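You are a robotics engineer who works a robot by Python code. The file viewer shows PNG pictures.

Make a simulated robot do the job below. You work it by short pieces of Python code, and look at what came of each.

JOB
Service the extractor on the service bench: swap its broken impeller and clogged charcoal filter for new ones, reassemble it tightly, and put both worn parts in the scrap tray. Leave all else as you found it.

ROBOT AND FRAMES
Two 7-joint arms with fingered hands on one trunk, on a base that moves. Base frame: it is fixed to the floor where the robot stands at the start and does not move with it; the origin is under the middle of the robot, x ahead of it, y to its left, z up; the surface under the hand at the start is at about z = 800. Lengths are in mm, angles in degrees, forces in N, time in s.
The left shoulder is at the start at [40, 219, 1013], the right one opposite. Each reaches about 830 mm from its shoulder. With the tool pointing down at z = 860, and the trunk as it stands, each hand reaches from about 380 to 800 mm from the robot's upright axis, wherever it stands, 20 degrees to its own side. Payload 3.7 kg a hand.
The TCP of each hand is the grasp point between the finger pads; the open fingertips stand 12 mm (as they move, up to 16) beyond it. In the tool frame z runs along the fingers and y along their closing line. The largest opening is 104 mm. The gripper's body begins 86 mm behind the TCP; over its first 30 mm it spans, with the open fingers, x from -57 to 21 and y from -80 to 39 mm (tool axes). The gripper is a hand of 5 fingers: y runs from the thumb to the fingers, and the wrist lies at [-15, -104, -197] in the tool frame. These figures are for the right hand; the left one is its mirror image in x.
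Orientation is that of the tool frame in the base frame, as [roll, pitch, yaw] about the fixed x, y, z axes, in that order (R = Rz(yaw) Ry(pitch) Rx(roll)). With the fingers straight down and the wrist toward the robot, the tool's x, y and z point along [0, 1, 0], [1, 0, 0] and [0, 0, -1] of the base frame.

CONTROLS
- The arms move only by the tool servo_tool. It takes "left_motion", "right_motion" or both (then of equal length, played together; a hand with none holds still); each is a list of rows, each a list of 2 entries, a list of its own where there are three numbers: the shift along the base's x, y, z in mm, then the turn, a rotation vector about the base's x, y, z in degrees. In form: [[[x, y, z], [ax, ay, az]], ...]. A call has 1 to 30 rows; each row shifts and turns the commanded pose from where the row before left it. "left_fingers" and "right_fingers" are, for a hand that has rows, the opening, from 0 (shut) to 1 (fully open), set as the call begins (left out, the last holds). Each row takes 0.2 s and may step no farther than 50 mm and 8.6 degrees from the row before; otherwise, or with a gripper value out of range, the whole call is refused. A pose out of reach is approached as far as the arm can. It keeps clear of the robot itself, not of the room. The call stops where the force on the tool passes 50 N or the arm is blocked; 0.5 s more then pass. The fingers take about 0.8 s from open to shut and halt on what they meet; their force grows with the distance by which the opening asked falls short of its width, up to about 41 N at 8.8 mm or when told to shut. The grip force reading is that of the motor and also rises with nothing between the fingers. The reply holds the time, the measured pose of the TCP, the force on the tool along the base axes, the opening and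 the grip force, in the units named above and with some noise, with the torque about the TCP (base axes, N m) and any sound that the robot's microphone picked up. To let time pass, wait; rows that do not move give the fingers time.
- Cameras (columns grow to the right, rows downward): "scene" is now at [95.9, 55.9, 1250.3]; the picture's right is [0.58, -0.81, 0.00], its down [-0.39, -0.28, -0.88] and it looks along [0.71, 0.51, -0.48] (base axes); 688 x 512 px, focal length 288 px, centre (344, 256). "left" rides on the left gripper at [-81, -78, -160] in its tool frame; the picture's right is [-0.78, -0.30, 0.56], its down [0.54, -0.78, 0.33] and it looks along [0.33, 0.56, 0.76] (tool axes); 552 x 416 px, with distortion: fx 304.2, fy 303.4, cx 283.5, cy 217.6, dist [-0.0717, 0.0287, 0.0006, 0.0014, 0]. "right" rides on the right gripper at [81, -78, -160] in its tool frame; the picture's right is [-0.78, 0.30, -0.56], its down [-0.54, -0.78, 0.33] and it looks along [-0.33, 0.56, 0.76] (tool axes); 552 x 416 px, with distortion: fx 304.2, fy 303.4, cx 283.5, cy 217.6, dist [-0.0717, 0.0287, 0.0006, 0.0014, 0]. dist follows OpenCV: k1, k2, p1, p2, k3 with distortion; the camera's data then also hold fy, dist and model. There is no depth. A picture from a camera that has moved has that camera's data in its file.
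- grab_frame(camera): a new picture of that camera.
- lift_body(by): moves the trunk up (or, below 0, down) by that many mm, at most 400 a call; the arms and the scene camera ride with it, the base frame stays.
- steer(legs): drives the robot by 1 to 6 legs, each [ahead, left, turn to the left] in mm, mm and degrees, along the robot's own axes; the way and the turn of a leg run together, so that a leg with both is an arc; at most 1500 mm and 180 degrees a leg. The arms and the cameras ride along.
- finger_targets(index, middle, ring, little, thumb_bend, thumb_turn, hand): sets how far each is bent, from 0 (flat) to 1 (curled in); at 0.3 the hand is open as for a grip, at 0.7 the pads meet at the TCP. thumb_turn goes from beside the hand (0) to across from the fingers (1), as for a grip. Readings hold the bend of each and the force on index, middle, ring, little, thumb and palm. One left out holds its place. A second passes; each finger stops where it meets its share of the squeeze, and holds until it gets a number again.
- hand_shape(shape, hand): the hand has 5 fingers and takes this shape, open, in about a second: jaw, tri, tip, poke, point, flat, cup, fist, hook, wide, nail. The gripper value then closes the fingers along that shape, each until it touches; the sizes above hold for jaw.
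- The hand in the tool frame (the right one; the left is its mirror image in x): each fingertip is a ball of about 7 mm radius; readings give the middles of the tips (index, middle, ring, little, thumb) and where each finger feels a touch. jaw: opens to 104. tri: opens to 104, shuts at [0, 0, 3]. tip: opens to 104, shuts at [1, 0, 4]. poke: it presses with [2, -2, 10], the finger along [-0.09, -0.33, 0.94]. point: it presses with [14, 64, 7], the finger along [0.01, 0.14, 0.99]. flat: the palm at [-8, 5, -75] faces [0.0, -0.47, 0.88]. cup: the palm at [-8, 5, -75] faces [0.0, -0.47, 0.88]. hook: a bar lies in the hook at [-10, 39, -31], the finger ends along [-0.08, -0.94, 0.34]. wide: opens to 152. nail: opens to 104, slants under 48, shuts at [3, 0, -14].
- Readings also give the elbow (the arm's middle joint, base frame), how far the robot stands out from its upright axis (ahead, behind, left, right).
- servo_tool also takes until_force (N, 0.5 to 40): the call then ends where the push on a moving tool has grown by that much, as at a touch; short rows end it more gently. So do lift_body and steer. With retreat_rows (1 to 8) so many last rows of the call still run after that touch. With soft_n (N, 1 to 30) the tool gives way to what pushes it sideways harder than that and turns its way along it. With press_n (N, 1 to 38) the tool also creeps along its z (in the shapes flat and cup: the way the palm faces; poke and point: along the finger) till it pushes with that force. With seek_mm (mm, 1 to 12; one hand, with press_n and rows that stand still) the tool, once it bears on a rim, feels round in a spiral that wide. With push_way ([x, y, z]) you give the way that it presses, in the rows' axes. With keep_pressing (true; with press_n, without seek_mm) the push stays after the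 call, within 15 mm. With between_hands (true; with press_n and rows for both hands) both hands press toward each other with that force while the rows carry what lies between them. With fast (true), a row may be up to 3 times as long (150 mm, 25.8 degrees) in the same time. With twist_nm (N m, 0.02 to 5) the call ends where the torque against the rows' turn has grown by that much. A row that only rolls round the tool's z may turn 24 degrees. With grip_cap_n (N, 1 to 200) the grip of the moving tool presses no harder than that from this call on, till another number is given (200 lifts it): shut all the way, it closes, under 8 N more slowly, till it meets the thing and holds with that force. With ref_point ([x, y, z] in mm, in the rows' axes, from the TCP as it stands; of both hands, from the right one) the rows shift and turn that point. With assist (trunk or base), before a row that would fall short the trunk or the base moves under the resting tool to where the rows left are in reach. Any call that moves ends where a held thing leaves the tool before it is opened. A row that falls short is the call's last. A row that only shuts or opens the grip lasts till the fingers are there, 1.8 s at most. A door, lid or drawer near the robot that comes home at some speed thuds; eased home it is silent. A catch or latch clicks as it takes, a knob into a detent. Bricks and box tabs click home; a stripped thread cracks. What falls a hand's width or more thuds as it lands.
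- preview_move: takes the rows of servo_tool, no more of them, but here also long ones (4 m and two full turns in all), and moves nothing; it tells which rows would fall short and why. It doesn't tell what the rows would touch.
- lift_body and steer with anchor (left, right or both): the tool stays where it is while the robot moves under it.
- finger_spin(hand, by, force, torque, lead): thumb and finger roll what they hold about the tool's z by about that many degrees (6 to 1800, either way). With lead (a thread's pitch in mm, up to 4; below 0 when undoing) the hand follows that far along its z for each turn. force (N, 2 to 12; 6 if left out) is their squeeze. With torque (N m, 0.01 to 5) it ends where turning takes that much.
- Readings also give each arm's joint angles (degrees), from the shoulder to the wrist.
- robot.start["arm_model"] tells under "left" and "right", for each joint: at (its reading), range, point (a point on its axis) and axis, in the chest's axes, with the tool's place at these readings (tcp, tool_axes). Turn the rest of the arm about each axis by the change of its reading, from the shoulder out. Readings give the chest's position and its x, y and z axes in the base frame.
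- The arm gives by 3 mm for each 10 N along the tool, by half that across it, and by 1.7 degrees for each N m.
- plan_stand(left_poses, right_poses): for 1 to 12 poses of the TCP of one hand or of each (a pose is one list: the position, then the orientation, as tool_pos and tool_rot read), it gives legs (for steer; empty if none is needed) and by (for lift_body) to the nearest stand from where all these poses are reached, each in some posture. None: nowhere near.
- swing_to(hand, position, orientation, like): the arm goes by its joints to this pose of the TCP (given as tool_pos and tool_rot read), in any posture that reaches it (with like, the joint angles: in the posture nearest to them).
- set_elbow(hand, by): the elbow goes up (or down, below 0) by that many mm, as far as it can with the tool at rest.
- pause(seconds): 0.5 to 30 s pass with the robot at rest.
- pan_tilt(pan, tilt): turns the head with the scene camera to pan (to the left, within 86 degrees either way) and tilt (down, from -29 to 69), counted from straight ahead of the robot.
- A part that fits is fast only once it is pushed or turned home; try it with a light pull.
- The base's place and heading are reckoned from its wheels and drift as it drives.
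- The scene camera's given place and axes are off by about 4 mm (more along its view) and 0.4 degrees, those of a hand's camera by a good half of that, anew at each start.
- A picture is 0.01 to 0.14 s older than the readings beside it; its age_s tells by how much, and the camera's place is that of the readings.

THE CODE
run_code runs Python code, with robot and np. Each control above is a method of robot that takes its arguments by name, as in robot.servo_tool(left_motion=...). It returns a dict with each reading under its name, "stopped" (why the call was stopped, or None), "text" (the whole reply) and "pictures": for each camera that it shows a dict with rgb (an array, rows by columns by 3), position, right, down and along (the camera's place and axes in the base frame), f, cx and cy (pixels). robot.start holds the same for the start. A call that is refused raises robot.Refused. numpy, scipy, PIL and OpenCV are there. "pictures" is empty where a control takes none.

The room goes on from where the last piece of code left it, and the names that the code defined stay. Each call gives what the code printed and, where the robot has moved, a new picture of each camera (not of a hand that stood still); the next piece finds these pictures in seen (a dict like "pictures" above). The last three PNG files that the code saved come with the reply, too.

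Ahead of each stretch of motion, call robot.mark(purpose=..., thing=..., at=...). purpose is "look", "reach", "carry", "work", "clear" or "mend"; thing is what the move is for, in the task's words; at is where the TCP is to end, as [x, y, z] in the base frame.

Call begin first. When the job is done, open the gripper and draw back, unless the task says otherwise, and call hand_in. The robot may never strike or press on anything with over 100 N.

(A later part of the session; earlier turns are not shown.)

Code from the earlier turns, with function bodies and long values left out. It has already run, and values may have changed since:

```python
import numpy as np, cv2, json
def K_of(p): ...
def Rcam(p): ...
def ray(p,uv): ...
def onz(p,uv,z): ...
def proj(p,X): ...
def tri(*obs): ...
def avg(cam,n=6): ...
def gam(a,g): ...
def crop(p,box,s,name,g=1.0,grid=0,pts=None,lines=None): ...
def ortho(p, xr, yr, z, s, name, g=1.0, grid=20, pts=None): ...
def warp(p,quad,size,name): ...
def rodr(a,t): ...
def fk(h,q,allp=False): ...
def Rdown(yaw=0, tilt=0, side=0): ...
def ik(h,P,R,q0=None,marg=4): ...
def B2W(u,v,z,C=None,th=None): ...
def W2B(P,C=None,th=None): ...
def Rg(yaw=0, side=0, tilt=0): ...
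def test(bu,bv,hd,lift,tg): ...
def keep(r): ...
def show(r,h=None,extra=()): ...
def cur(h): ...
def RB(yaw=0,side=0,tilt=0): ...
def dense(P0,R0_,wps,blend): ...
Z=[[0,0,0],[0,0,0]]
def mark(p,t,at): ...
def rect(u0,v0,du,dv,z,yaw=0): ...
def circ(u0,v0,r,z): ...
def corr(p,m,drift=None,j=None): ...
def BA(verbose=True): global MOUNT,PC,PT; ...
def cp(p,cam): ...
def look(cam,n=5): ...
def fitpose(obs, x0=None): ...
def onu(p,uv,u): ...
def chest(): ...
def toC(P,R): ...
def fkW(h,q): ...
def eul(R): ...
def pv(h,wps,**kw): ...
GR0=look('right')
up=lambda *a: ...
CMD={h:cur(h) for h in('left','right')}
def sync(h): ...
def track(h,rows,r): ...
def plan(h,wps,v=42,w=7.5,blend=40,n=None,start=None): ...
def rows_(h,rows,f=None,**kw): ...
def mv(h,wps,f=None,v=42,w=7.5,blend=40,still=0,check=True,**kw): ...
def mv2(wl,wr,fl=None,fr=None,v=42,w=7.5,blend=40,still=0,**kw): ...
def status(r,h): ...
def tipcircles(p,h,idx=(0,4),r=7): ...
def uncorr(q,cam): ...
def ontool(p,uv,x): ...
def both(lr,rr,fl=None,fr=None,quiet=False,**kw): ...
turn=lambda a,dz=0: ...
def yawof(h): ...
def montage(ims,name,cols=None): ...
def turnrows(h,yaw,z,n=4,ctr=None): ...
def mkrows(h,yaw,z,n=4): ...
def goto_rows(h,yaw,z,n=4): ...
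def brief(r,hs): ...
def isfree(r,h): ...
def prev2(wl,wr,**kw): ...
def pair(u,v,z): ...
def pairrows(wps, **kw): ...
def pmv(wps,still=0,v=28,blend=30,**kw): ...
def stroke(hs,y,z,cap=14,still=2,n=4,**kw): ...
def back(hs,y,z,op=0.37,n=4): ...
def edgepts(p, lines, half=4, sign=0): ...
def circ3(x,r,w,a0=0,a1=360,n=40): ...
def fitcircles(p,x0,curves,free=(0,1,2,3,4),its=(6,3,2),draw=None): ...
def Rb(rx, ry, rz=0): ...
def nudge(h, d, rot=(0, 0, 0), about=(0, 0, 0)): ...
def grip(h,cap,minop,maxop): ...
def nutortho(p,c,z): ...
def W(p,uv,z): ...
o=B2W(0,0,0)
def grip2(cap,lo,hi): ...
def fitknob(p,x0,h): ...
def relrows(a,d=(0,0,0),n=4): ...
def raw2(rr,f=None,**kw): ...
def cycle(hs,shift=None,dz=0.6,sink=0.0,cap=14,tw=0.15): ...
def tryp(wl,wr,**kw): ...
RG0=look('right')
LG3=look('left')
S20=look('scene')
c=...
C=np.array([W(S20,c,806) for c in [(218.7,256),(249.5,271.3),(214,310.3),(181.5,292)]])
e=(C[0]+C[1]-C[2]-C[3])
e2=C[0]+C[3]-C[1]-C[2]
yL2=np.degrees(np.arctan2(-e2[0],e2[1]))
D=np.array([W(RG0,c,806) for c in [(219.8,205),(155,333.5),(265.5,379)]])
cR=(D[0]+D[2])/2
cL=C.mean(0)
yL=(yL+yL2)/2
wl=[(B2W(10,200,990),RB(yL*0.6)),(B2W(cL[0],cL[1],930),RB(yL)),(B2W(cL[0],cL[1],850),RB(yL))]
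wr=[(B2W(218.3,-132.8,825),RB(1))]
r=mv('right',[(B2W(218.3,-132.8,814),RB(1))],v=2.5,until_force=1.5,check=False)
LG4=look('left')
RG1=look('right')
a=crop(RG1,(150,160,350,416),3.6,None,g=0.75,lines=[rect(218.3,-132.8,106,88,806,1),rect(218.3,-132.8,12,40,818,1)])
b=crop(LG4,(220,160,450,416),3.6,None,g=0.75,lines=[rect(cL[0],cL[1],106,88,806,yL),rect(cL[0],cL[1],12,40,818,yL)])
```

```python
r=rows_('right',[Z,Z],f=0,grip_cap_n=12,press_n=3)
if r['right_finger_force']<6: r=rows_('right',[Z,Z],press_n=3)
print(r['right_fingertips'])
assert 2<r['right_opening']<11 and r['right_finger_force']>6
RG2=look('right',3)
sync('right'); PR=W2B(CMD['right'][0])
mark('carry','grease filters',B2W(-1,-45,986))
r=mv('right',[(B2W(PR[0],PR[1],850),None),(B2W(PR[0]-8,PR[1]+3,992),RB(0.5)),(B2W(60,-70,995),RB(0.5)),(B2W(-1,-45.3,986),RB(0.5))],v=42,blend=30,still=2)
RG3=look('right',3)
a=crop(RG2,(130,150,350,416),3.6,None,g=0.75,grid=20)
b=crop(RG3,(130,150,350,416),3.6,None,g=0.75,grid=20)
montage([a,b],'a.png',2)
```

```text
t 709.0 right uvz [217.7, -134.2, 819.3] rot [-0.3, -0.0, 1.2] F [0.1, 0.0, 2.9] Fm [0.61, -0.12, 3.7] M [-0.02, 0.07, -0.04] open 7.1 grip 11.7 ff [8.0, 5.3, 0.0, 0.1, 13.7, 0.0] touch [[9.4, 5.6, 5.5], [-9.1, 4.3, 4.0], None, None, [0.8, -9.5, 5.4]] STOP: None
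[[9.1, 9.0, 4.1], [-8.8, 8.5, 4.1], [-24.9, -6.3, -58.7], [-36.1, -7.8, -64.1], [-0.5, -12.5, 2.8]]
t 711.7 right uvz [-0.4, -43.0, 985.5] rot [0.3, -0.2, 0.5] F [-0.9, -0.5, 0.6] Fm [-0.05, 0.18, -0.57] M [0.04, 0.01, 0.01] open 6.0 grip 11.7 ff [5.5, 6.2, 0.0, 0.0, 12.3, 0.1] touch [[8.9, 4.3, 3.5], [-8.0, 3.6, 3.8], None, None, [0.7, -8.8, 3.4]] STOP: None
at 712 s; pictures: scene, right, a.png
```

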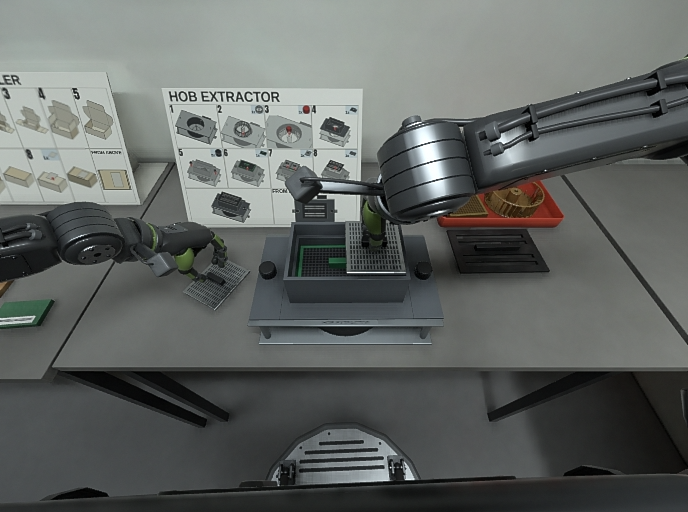

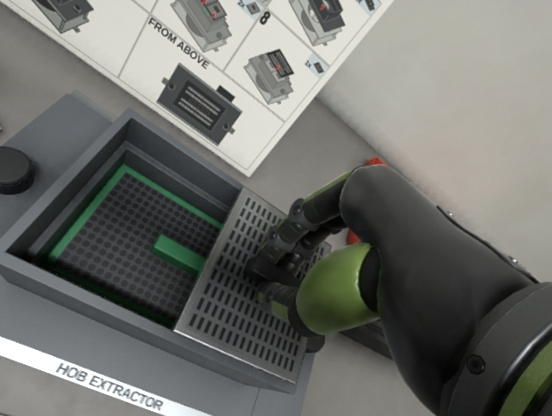

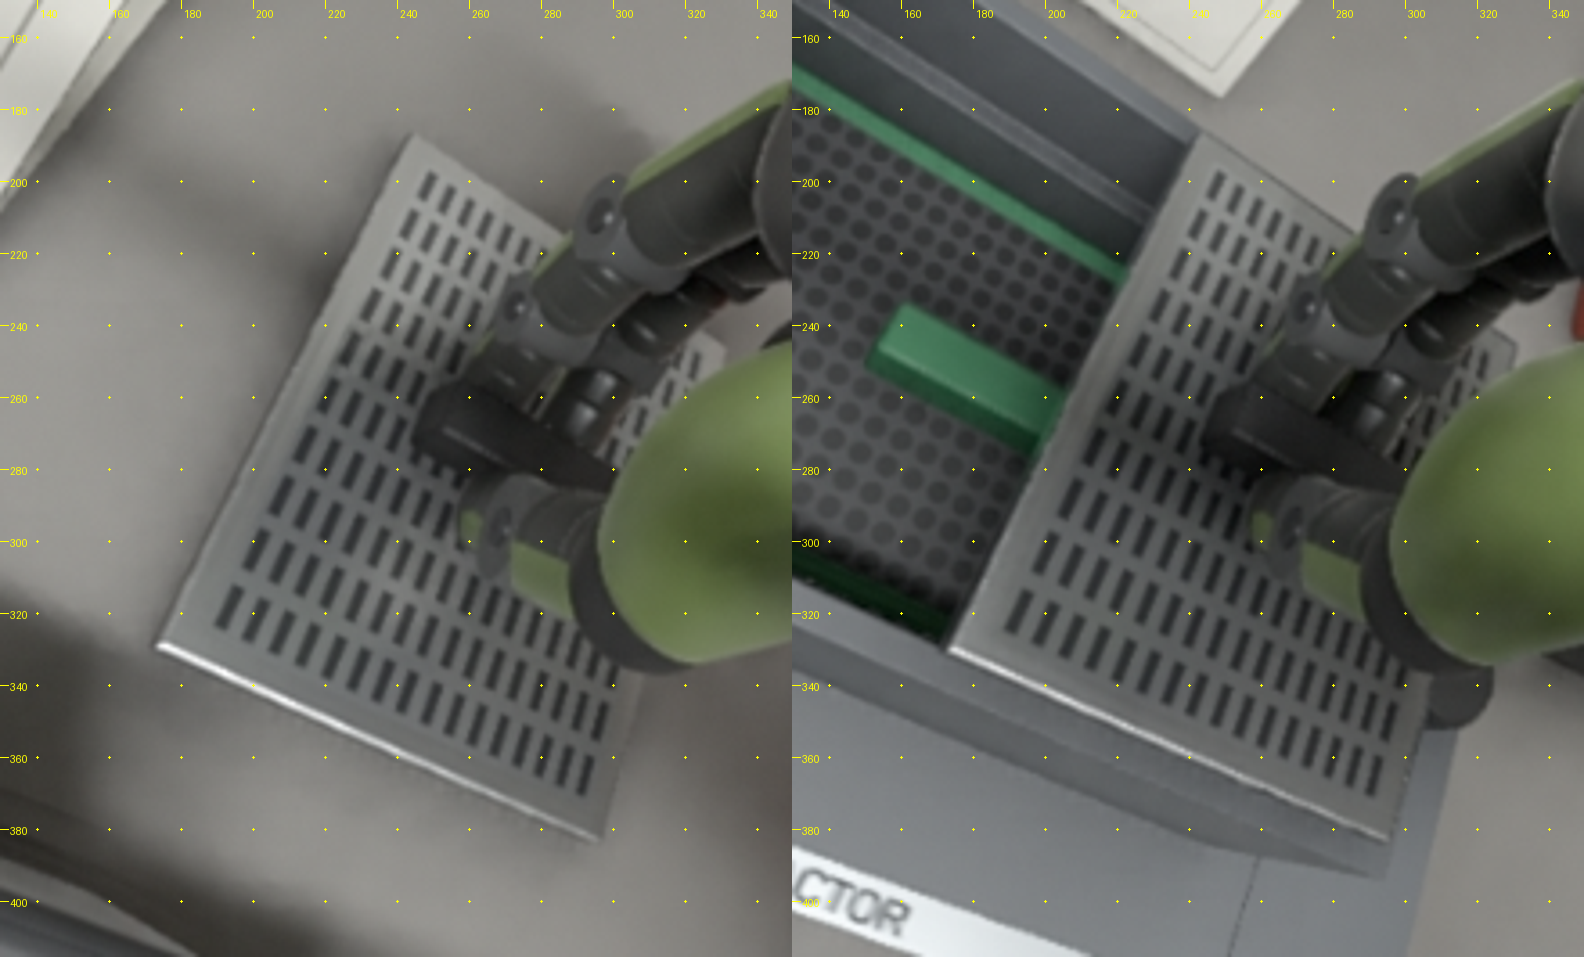

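```python
c1=[(244.5,186.3),(173.3,329),(296,382.8),(331.3,245.5)]
c2=[(242.6,186.3),(173.3,330),(295.2,382.5),(331,245.5)]
M=np.array([W(RG2,c,806) for c in c1]); print(M.round(1).tolist(),M.mean(0),W2B(cur('right')[0]))
print('size',np.linalg.norm(M[0]-M[1]),np.linalg.norm(M[3]-M[2]),np.linalg.norm(M[1]-M[2]),np.linalg.norm(M[0]-M[3]))
ctr=M.mean(0); e=M[0]+M[3]-M[1]-M[2]; e2=M[0]+M[1]-M[2]-M[3]; ya=(np.arctan2(e[1],e[0])+np.arctan2(-e2[0],e2[1]))/2; print(np.degrees(ya))
Rr=np.array([[np.cos(ya),np.sin(ya)],[-np.sin(ya),np.cos(ya)]])
FG=[(*(Rr@(m-ctr)),0) for m in M]
xR=fitpose([(RG3,m,np.array(c)) for m,c in zip(FG,c2)],x0=[0,-44,972,0,0,0])
a=crop(RG3,(0,90,340,410),3,None,g=0.6,lines=[rect(0,0,110,179,958),rect(0,0,122,191,958)])
b=crop(GR0,(0,60,340,400),2.8,None,g=0.6,lines=[rect(0,0,110,179,958),rect(0,0,122,191,958),rect(0,-44.5,106,88,938),rect(0,44.5,106,88,938)])
montage([a,b],'a.png',2)
```

```text
[[267.3, -87.7], [162.1, -89.9], [164.6, -175.5], [269.9, -173.7]] [ 215.99 -131.7 ] [ -0.43 -43.04 985.5 ]
size 105.2262195256329 105.2967346635158 85.6386518429514 85.98356016516418
1.3970923586018473
pose [ -2.6 -43.7 970.7   0.4  -0.5   1.2] rms 0.41
at 712 s; pictures: none, as the robot has not moved
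```

View a.png

```text
The path a.png is not an absolute path, it should start with `/`. Maybe you meant /a.png?
```

```python
import os; print(os.getcwd())
montage([a,b],'d.png',2)
```

```text
/workdir/runs/start0
at 712 s; pictures: none, as the robot has not moved
```

View /workdir/runs/start0/d.png

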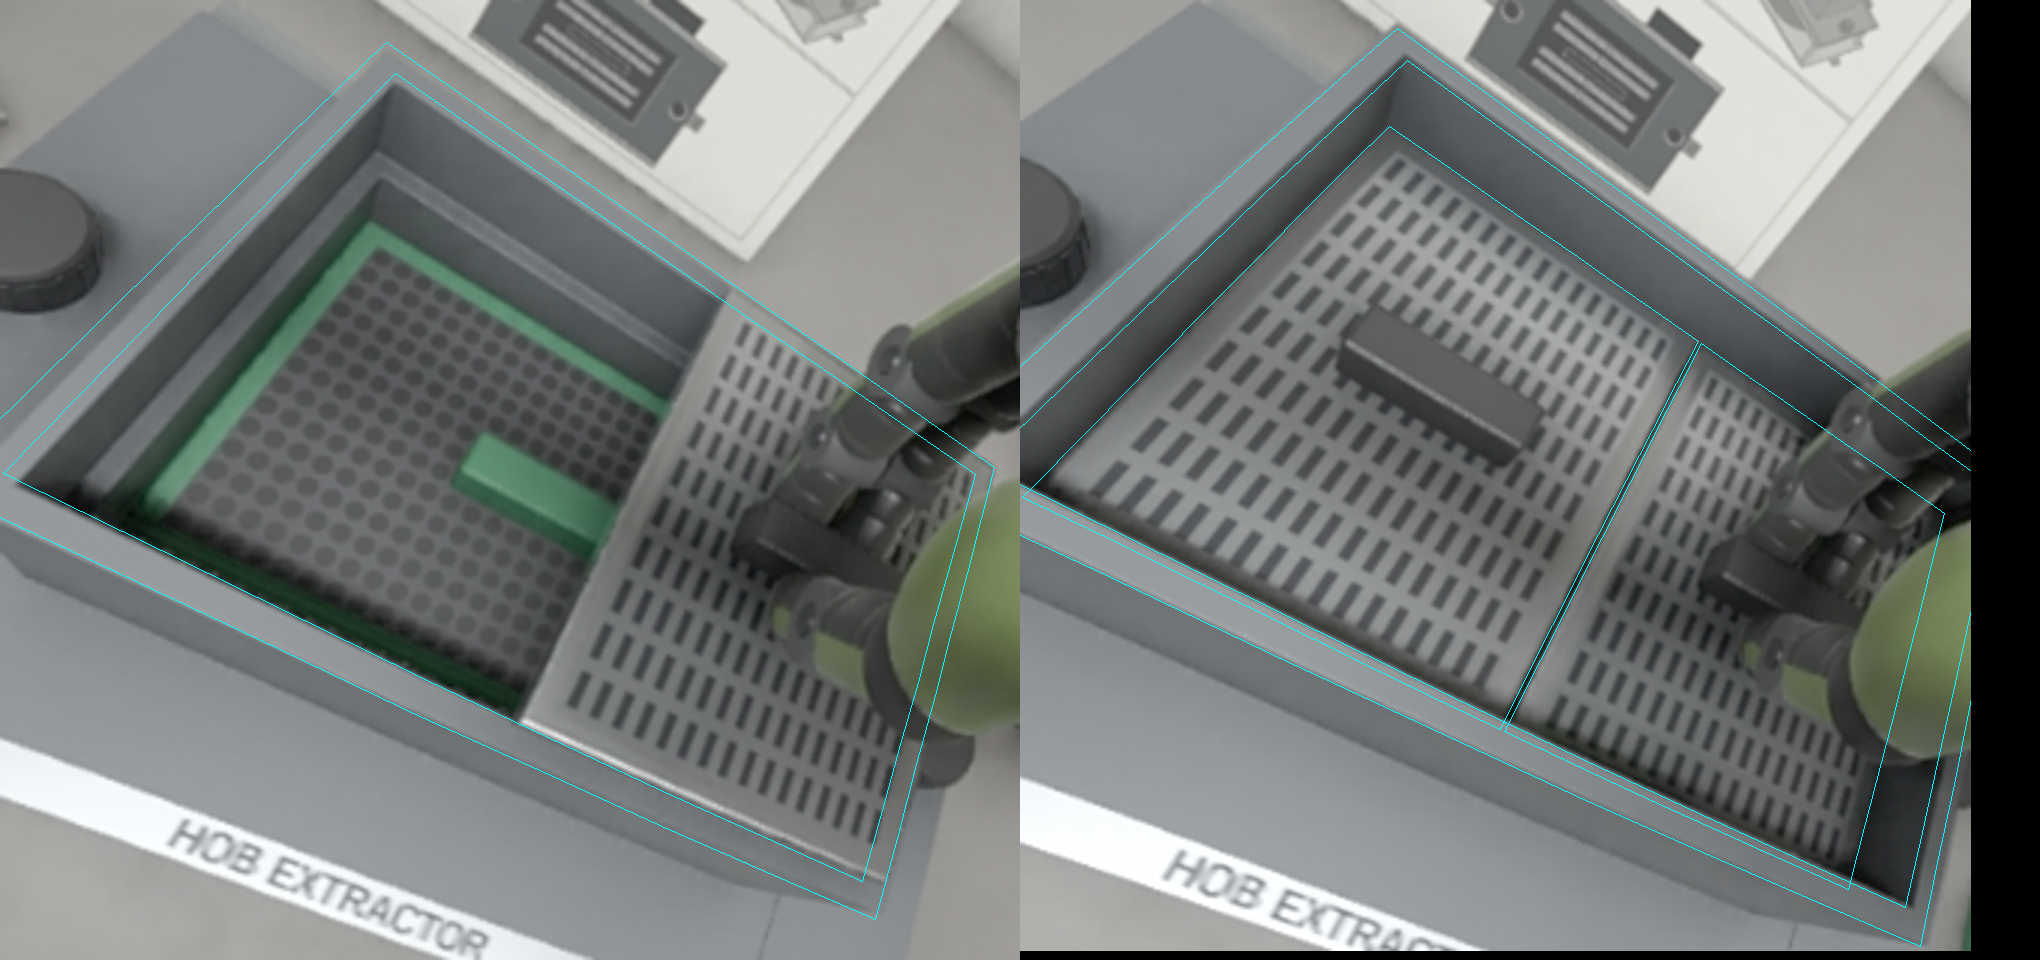

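```python
ims=[crop(RG3,(c[0]-25,c[1]-25,c[0]+25,c[1]+25),9,None,g=0.55,grid=10) for c in ((131,118),(25,255),(170,330),(285,385))]
montage(ims,'a.png',4)
for c in [(131.3,119),(5.7,250.7)]: print(W(RG3,c,958))
```

```text
[51.69 87.33]
[-55.37  86.9 ]
at 712 s; pictures: a.png
```

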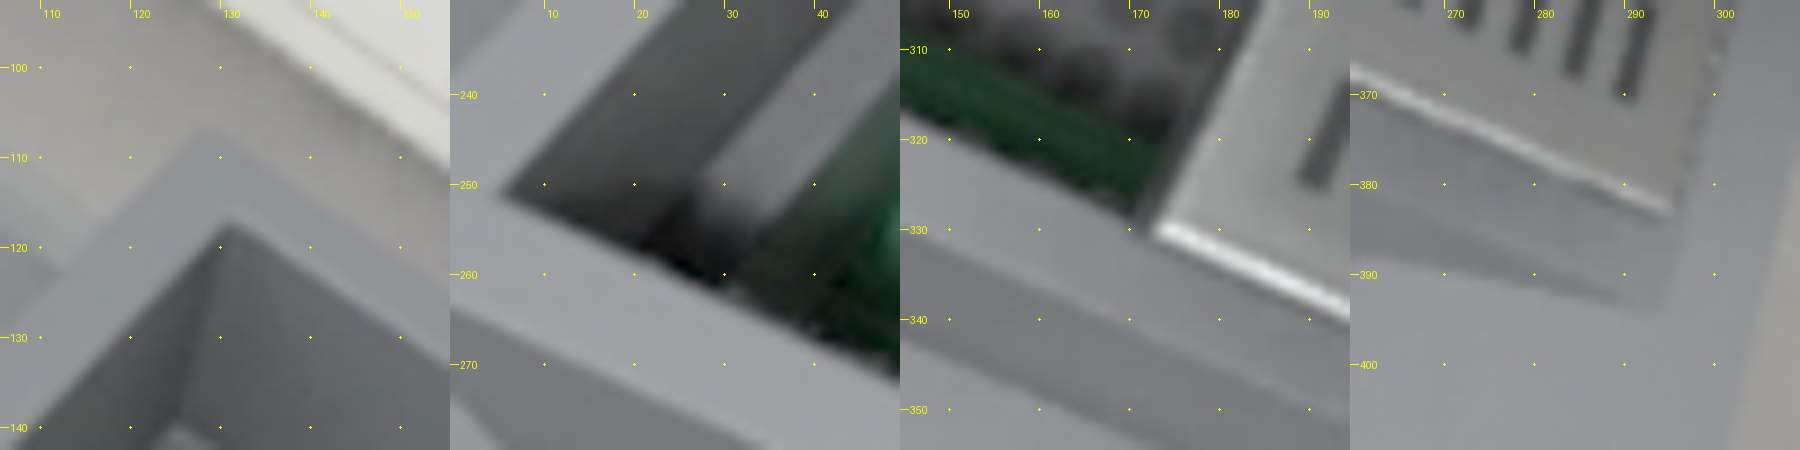

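```python
print([np.round(W(RG3,c,958),1) for c in [(131,117.2),(4.5,251),(128.8,106.7),(294.5,394)]])
xb=fitpose([(RG3,m,np.array(c)) for m,c in zip([(54.5,89.5,0),(-54.5,89.5,0),(60.5,95.5,0),(-60.5,-95.5,0)],[(131,117.2),(4.5,251),(128.8,106.7),(294.5,394)])],x0=[0,0,958,0,0,0])
for sz in ((105.3,85.8),(106,87),(107,88)):
    mm=[(sz[0]/2,sz[1]/2,0),(-sz[0]/2,sz[1]/2,0),(-sz[0]/2,-sz[1]/2,0),(sz[0]/2,-sz[1]/2,0)]
    fitpose([(RG3,m,np.array(c)) for m,c in zip(mm,c2)],x0=[0,-44,972,0,0,0])
a=crop(GR0,(160,165,320,390),4,None,g=0.6,grid=10); b=crop(RG3,(160,165,320,390),4,None,g=0.6,grid=10)
montage([a,b],'a.png',2)
```

```text
[array([52.8, 88.3]), array([-55.7,  87.2]), array([59. , 93.9]), array([-59.1, -97.5])]
pose [ -0.3  -2.6 957.2   2.5   2.6   1.2] rms 0.25
pose [ -2.4 -44.  969.8  -0.2  -1.2   1.3] rms 0.36
pose [ -1.8 -44.9 968.1   0.1  -1.4   1.4] rms 0.27
pose [ -1.  -45.7 966.3   0.2  -1.5   1.4] rms 0.25
at 712 s; pictures: a.png
```

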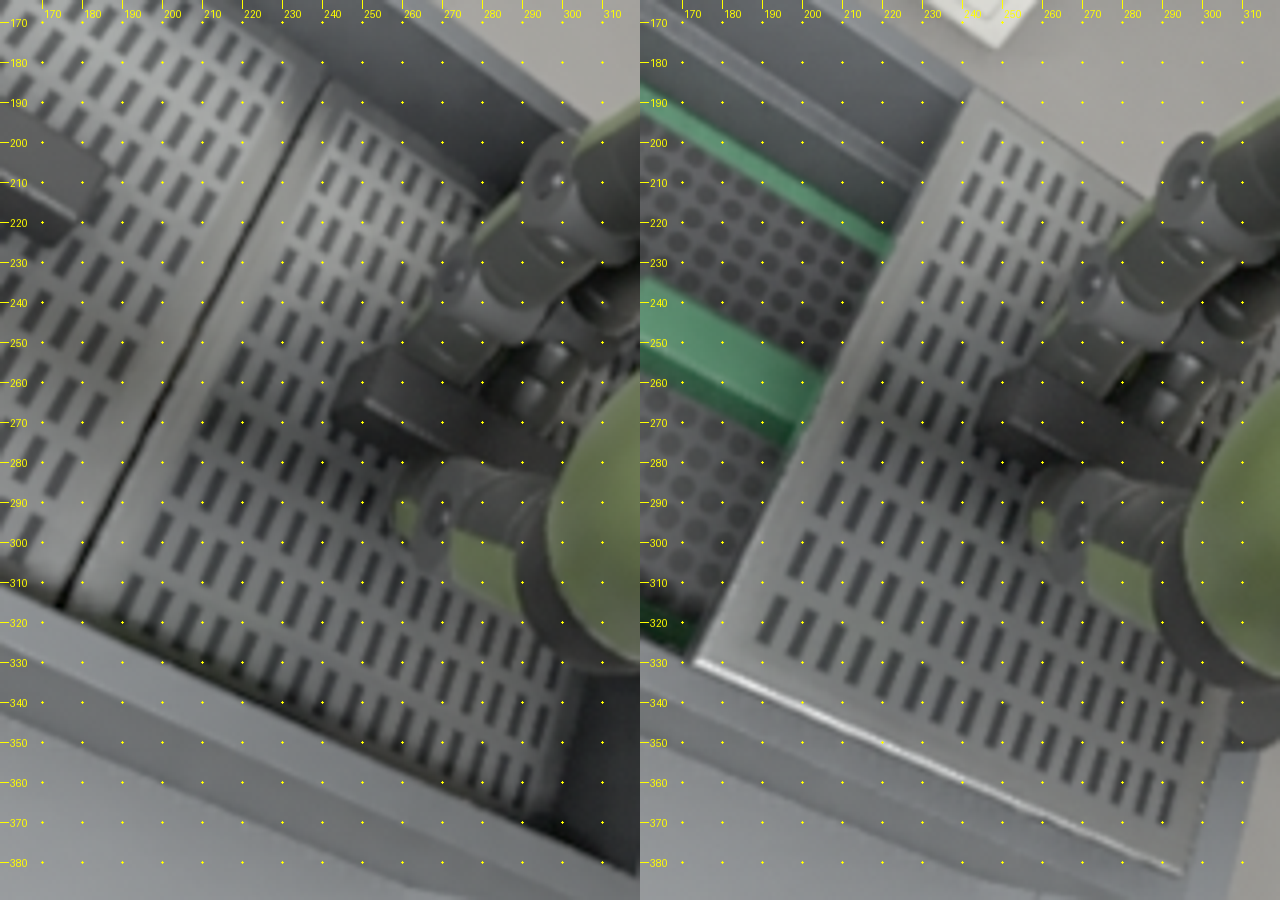

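```python
mark('carry','grease filters',B2W(1.5,-46,951))
d=(B2W(2.5,-2.0,-1)-o).round(2).tolist()
r=rows_('right',[[d,[0,0,-0.4]],Z]+up(-3,-3,-4,-5,-5,-5,-5,-3,-3,-3),until_force=2)
RG4=look('right',3)
crop(RG4,(0,60,360,416),3,'a.png',g=0.6,grid=20)
```

```text
t 714.6 right uvz [1.9, -45.1, 949.6] rot [0.2, -0.2, 0.0] F [0.1, 1.4, 1.3] Fm None M [-0.01, -0.05, 0.04] open 3.7 grip 12.1 ff [4.2, 5.7, 0.0, 0.0, 9.9, 0.0] touch [[7.7, 3.7, 3.7], [-6.6, 3.9, 8.0], None, None, [0.7, -8.0, 2.2]] STOP: stopped in row 12 (right hand): the force on the tool changed by as much as was asked; the commanded pose now lies on the row's line, as far along as the tool got
at 715 s; pictures: scene, right, a.png
```

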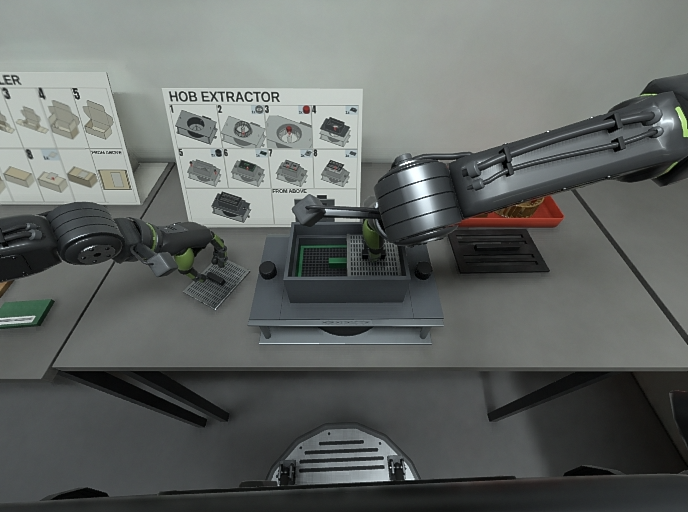

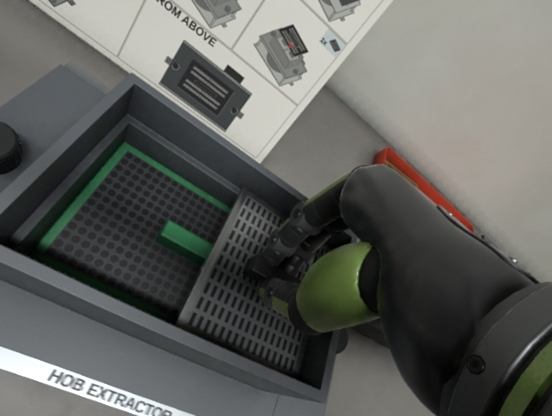

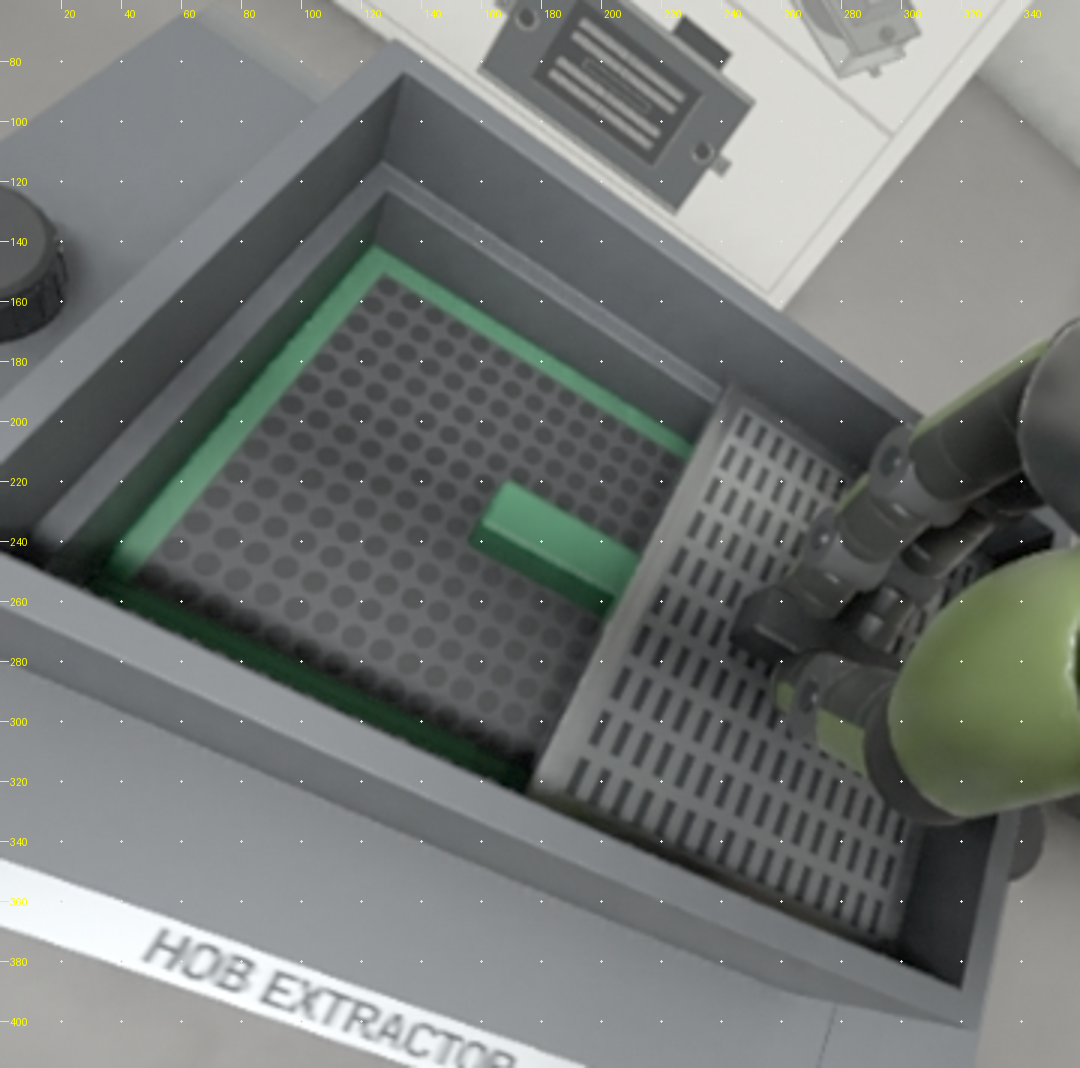

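```python
ims=[crop(p,(c[0]-25,c[1]-25,c[0]+25,c[1]+25),9,None,g=0.55,grid=10) for p,cs in ((RG4,((134,88),(242,192),(180,322),(310,382))),(GR0,((138,86),(242,188),(180,316),(308,378)))) for c in cs]
montage(ims,'a.png',4)
```

```text
at 715 s; pictures: a.png
```

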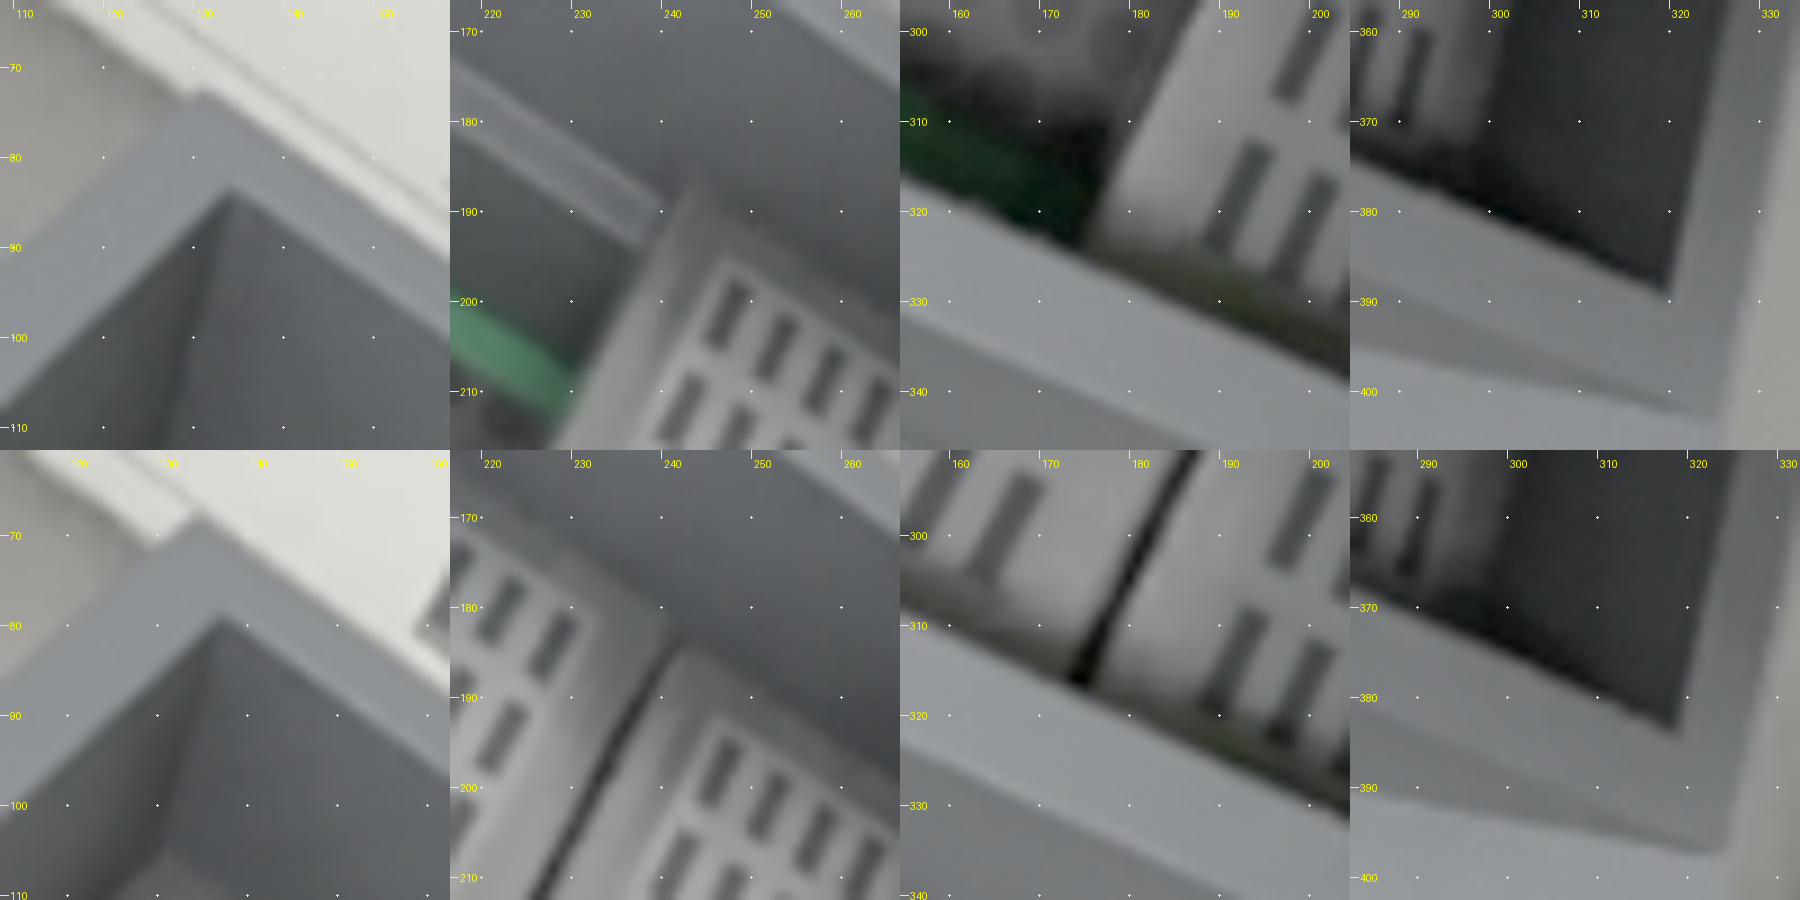

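```python
mark('work','grease filters',B2W(1.5,-45,948))
r=rows_('right',up(-1.2,-1.2,-1.2),until_force=5)
mark('clear','grease filters',B2W(1.5,-45,992))
r=rows_('right',[[[0,0,1],[0,0,0]],Z,Z],f=0.22)
assert r['right_opening']>15 and not r['stopped']
PR=W2B(CMD['right'][0])
mark('reach','grille',B2W(122.2,-346.3,858))
wr=[(B2W(PR[0],PR[1],1000),RB(0)),(B2W(90,-300,985),RB(1.5)),(B2W(122.2,-346.3,858),RB(1.5))]
wl=[(B2W(35.4,271.4,824.5),RB(yL))]
r=mv2(wl,wr,v=36,blend=18,still=2)
assert not r['stopped']
GG0=look('right'); S21=look('scene'); LG5=look('left')
a=crop(GG0,(100,120,400,416),3,None,g=0.5,lines=[rect(122.2,-346.3,126,196,811,1.5),rect(122.2,-346.3,12,100,823,1.5)])
b=crop(LG5,(220,160,450,416),3.6,None,g=0.75,lines=[rect(cL[0],cL[1],106,88,806,yL),rect(cL[0],cL[1],12,40,818,yL)])
montage([a,b],'a.png',2)
```

```text
t 716.1 right uvz [2.1, -44.8, 949.6] rot [0.1, -0.4, -0.1] F [1.1, 0.1, 0.6] Fm None M [0.01, -0.02, 0.05] open 2.7 grip 11.8 ff [4.6, 5.7, 0.0, 0.1, 10.0, 0.0] touch [[7.9, 3.6, 4.2], [-5.6, 4.0, 8.1], None, None, [0.7, -8.0, 2.4]] STOP: stopped in row 3 (right hand): the force on the tool changed by as much as was asked; the commanded pose now lies on the row's line, as far along as the tool got
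t 717.1 right uvz [2.0, -44.8, 949.6] rot [0.1, -0.4, -0.2] F [0.1, 0.1, 0.2] Fm [0.0, 0.15, 0.31] M [0.03, 0.01, 0.01] open 22.6 grip 0.2 ff [0.0, 0.0, 0.0, 0.0, 0.0, 0.1] touch None STOP: None
t 721.3 left uvz [35.0, 271.9, 824.6] rot [-0.3, 0.1, -28.0] F [0.9, -0.7, -0.2] Fm [-0.03, 0.07, 0.12] M [-0.01, -0.03, -0.01] open 29.2 grip 0.0 ff [0.0, 0.0, 0.0, 0.0, 0.0, 0.1] touch None STOP: None
t 721.3 right uvz [122.3, -347.7, 858.5] rot [0.3, -0.1, 1.0] F [-0.1, -0.3, -0.7] Fm [0.22, -0.08, -0.09] M [0.0, 0.0, 0.0] open 24.4 grip 0.0 ff [0.0, 0.0, 0.0, 0.0, 0.0, 0.1] touch None STOP: None
at 721 s; pictures: scene, right, left, a.png
```

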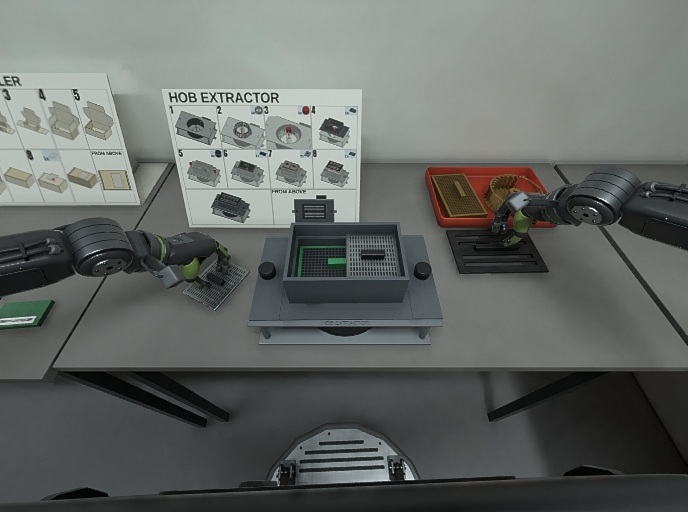

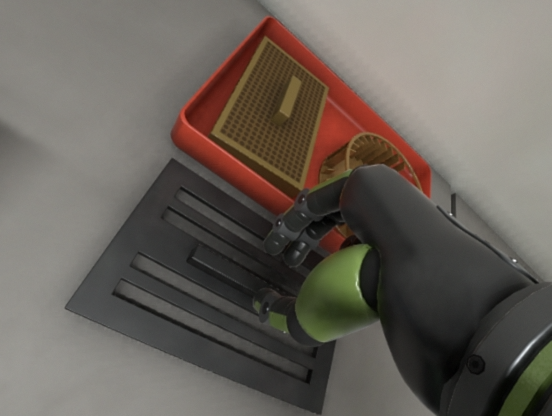

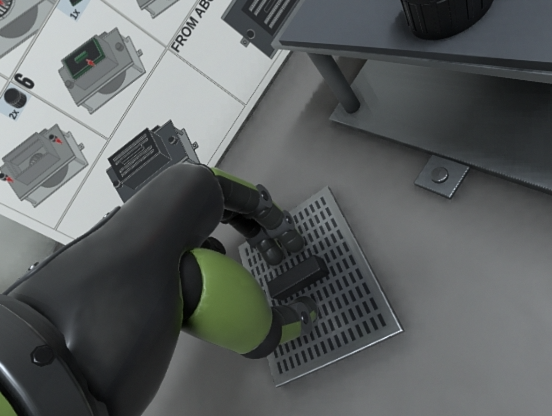

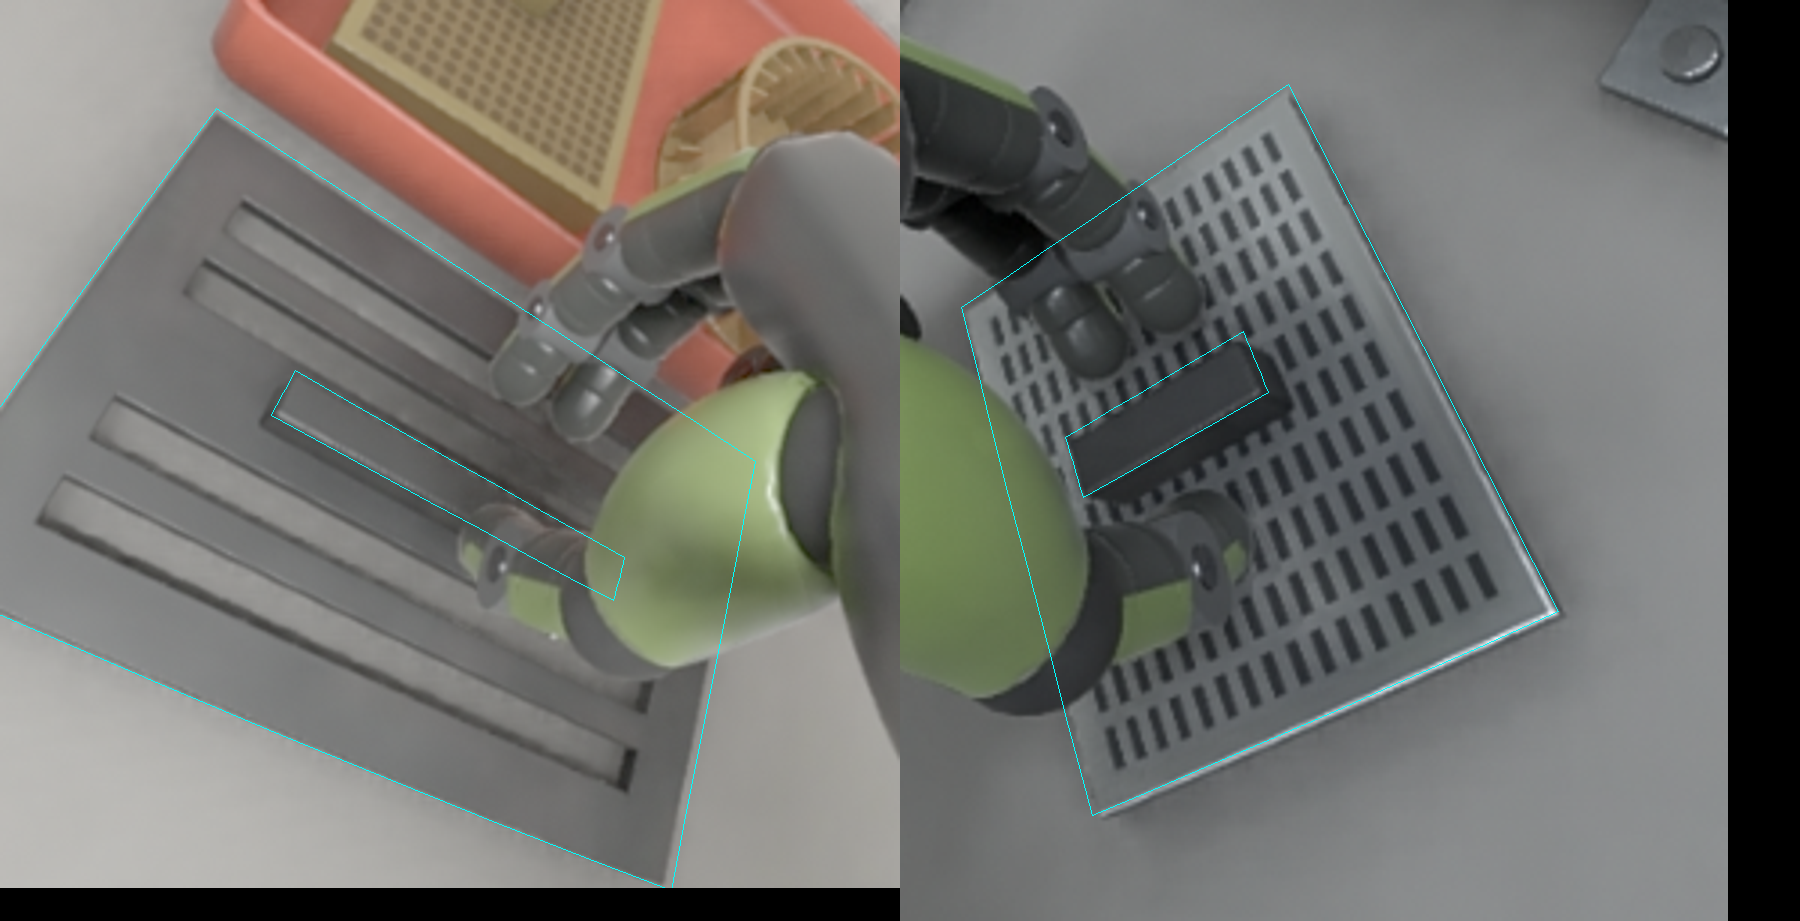

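```python
mark('reach','grease filters',B2W(35.2,271.4,818))
r=mv('left',[(B2W(35.2,271.2,814),RB(yL))],v=2.5,until_force=1.5,check=False)
r=rows_('left',[Z,Z],f=0,grip_cap_n=11,press_n=3)
if r['left_finger_force']<6: r=rows_('left',[Z,Z],press_n=3)
print(r['left_fingertips'])
assert 2<r['left_opening']<11 and r['left_finger_force']>5
LG6=look('left',2)
sync('left'); PL=W2B(CMD['left'][0])
mark('carry','grease filters',B2W(0,44.5,986))
r=mv('left',[(B2W(PL[0],PL[1],850),None),(B2W(25,255,994),RB(-6)),(B2W(5,100,994),RB(0.5)),(B2W(0,44.8,986),RB(0.5))],v=42,blend=30,still=2)
LG7=look('left',3)
a=crop(LG6,(220,150,440,416),3.6,None,g=0.75,grid=20)
b=crop(LG7,(220,150,440,416),3.6,None,g=0.75,grid=20)
montage([a,b],'a.png',2)
crop(LG7,(220,70,552,416),3,'b.png',g=0.6,grid=20,lines=[rect(0,0,109,179,958),rect(0,0,121,191,958)])
```

```text
t 722.7 left uvz [35.1, 273.2, 818.7] rot [-0.3, 0.1, -28.0] F [0.3, 0.2, 0.6] Fm None M [-0.02, 0.02, 0.03] open 29.6 grip 0.1 ff [0.0, 0.0, 0.1, 0.0, 0.2, 0.1] touch [None, None, None, None, [-4.6, -26.2, 11.4]] STOP: stopped in row 4 (left hand): the force on the tool changed by as much as was asked; the commanded pose now lies on the row's line, as far along as the tool got
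t 724.8 left uvz [35.5, 273.5, 818.6] rot [-0.3, -0.0, -27.9] F [-0.3, -0.7, 1.9] Fm [-0.55, -0.81, 2.26] M [0.02, 0.0, -0.01] open 7.4 grip 11.1 ff [5.0, 8.5, 0.0, 0.0, 11.8, 0.1] touch [[-8.7, 4.8, 4.7], [9.8, 5.3, 5.1], None, None, [-0.3, -7.7, 2.8]] STOP: None
[[-10.0, 9.1, 4.0], [8.6, 8.1, 4.2], [24.7, -6.8, -63.4], [36.2, -8.2, -68.1], [-0.7, -13.3, 3.7]]
t 727.5 left uvz [1.1, 44.2, 985.0] rot [-0.0, 0.3, 0.1] F [-0.2, 0.7, -0.8] Fm [0.08, -0.5, -0.86] M [0.0, -0.02, 0.04] open 7.4 grip 11.2 ff [5.1, 5.3, 0.0, 0.1, 10.9, 0.1] touch [[-8.8, 5.0, 3.8], [8.5, 4.8, 3.9], None, None, [-0.6, -8.2, 3.0]] STOP: None
at 728 s; pictures: scene, left, a.png, b.png
```

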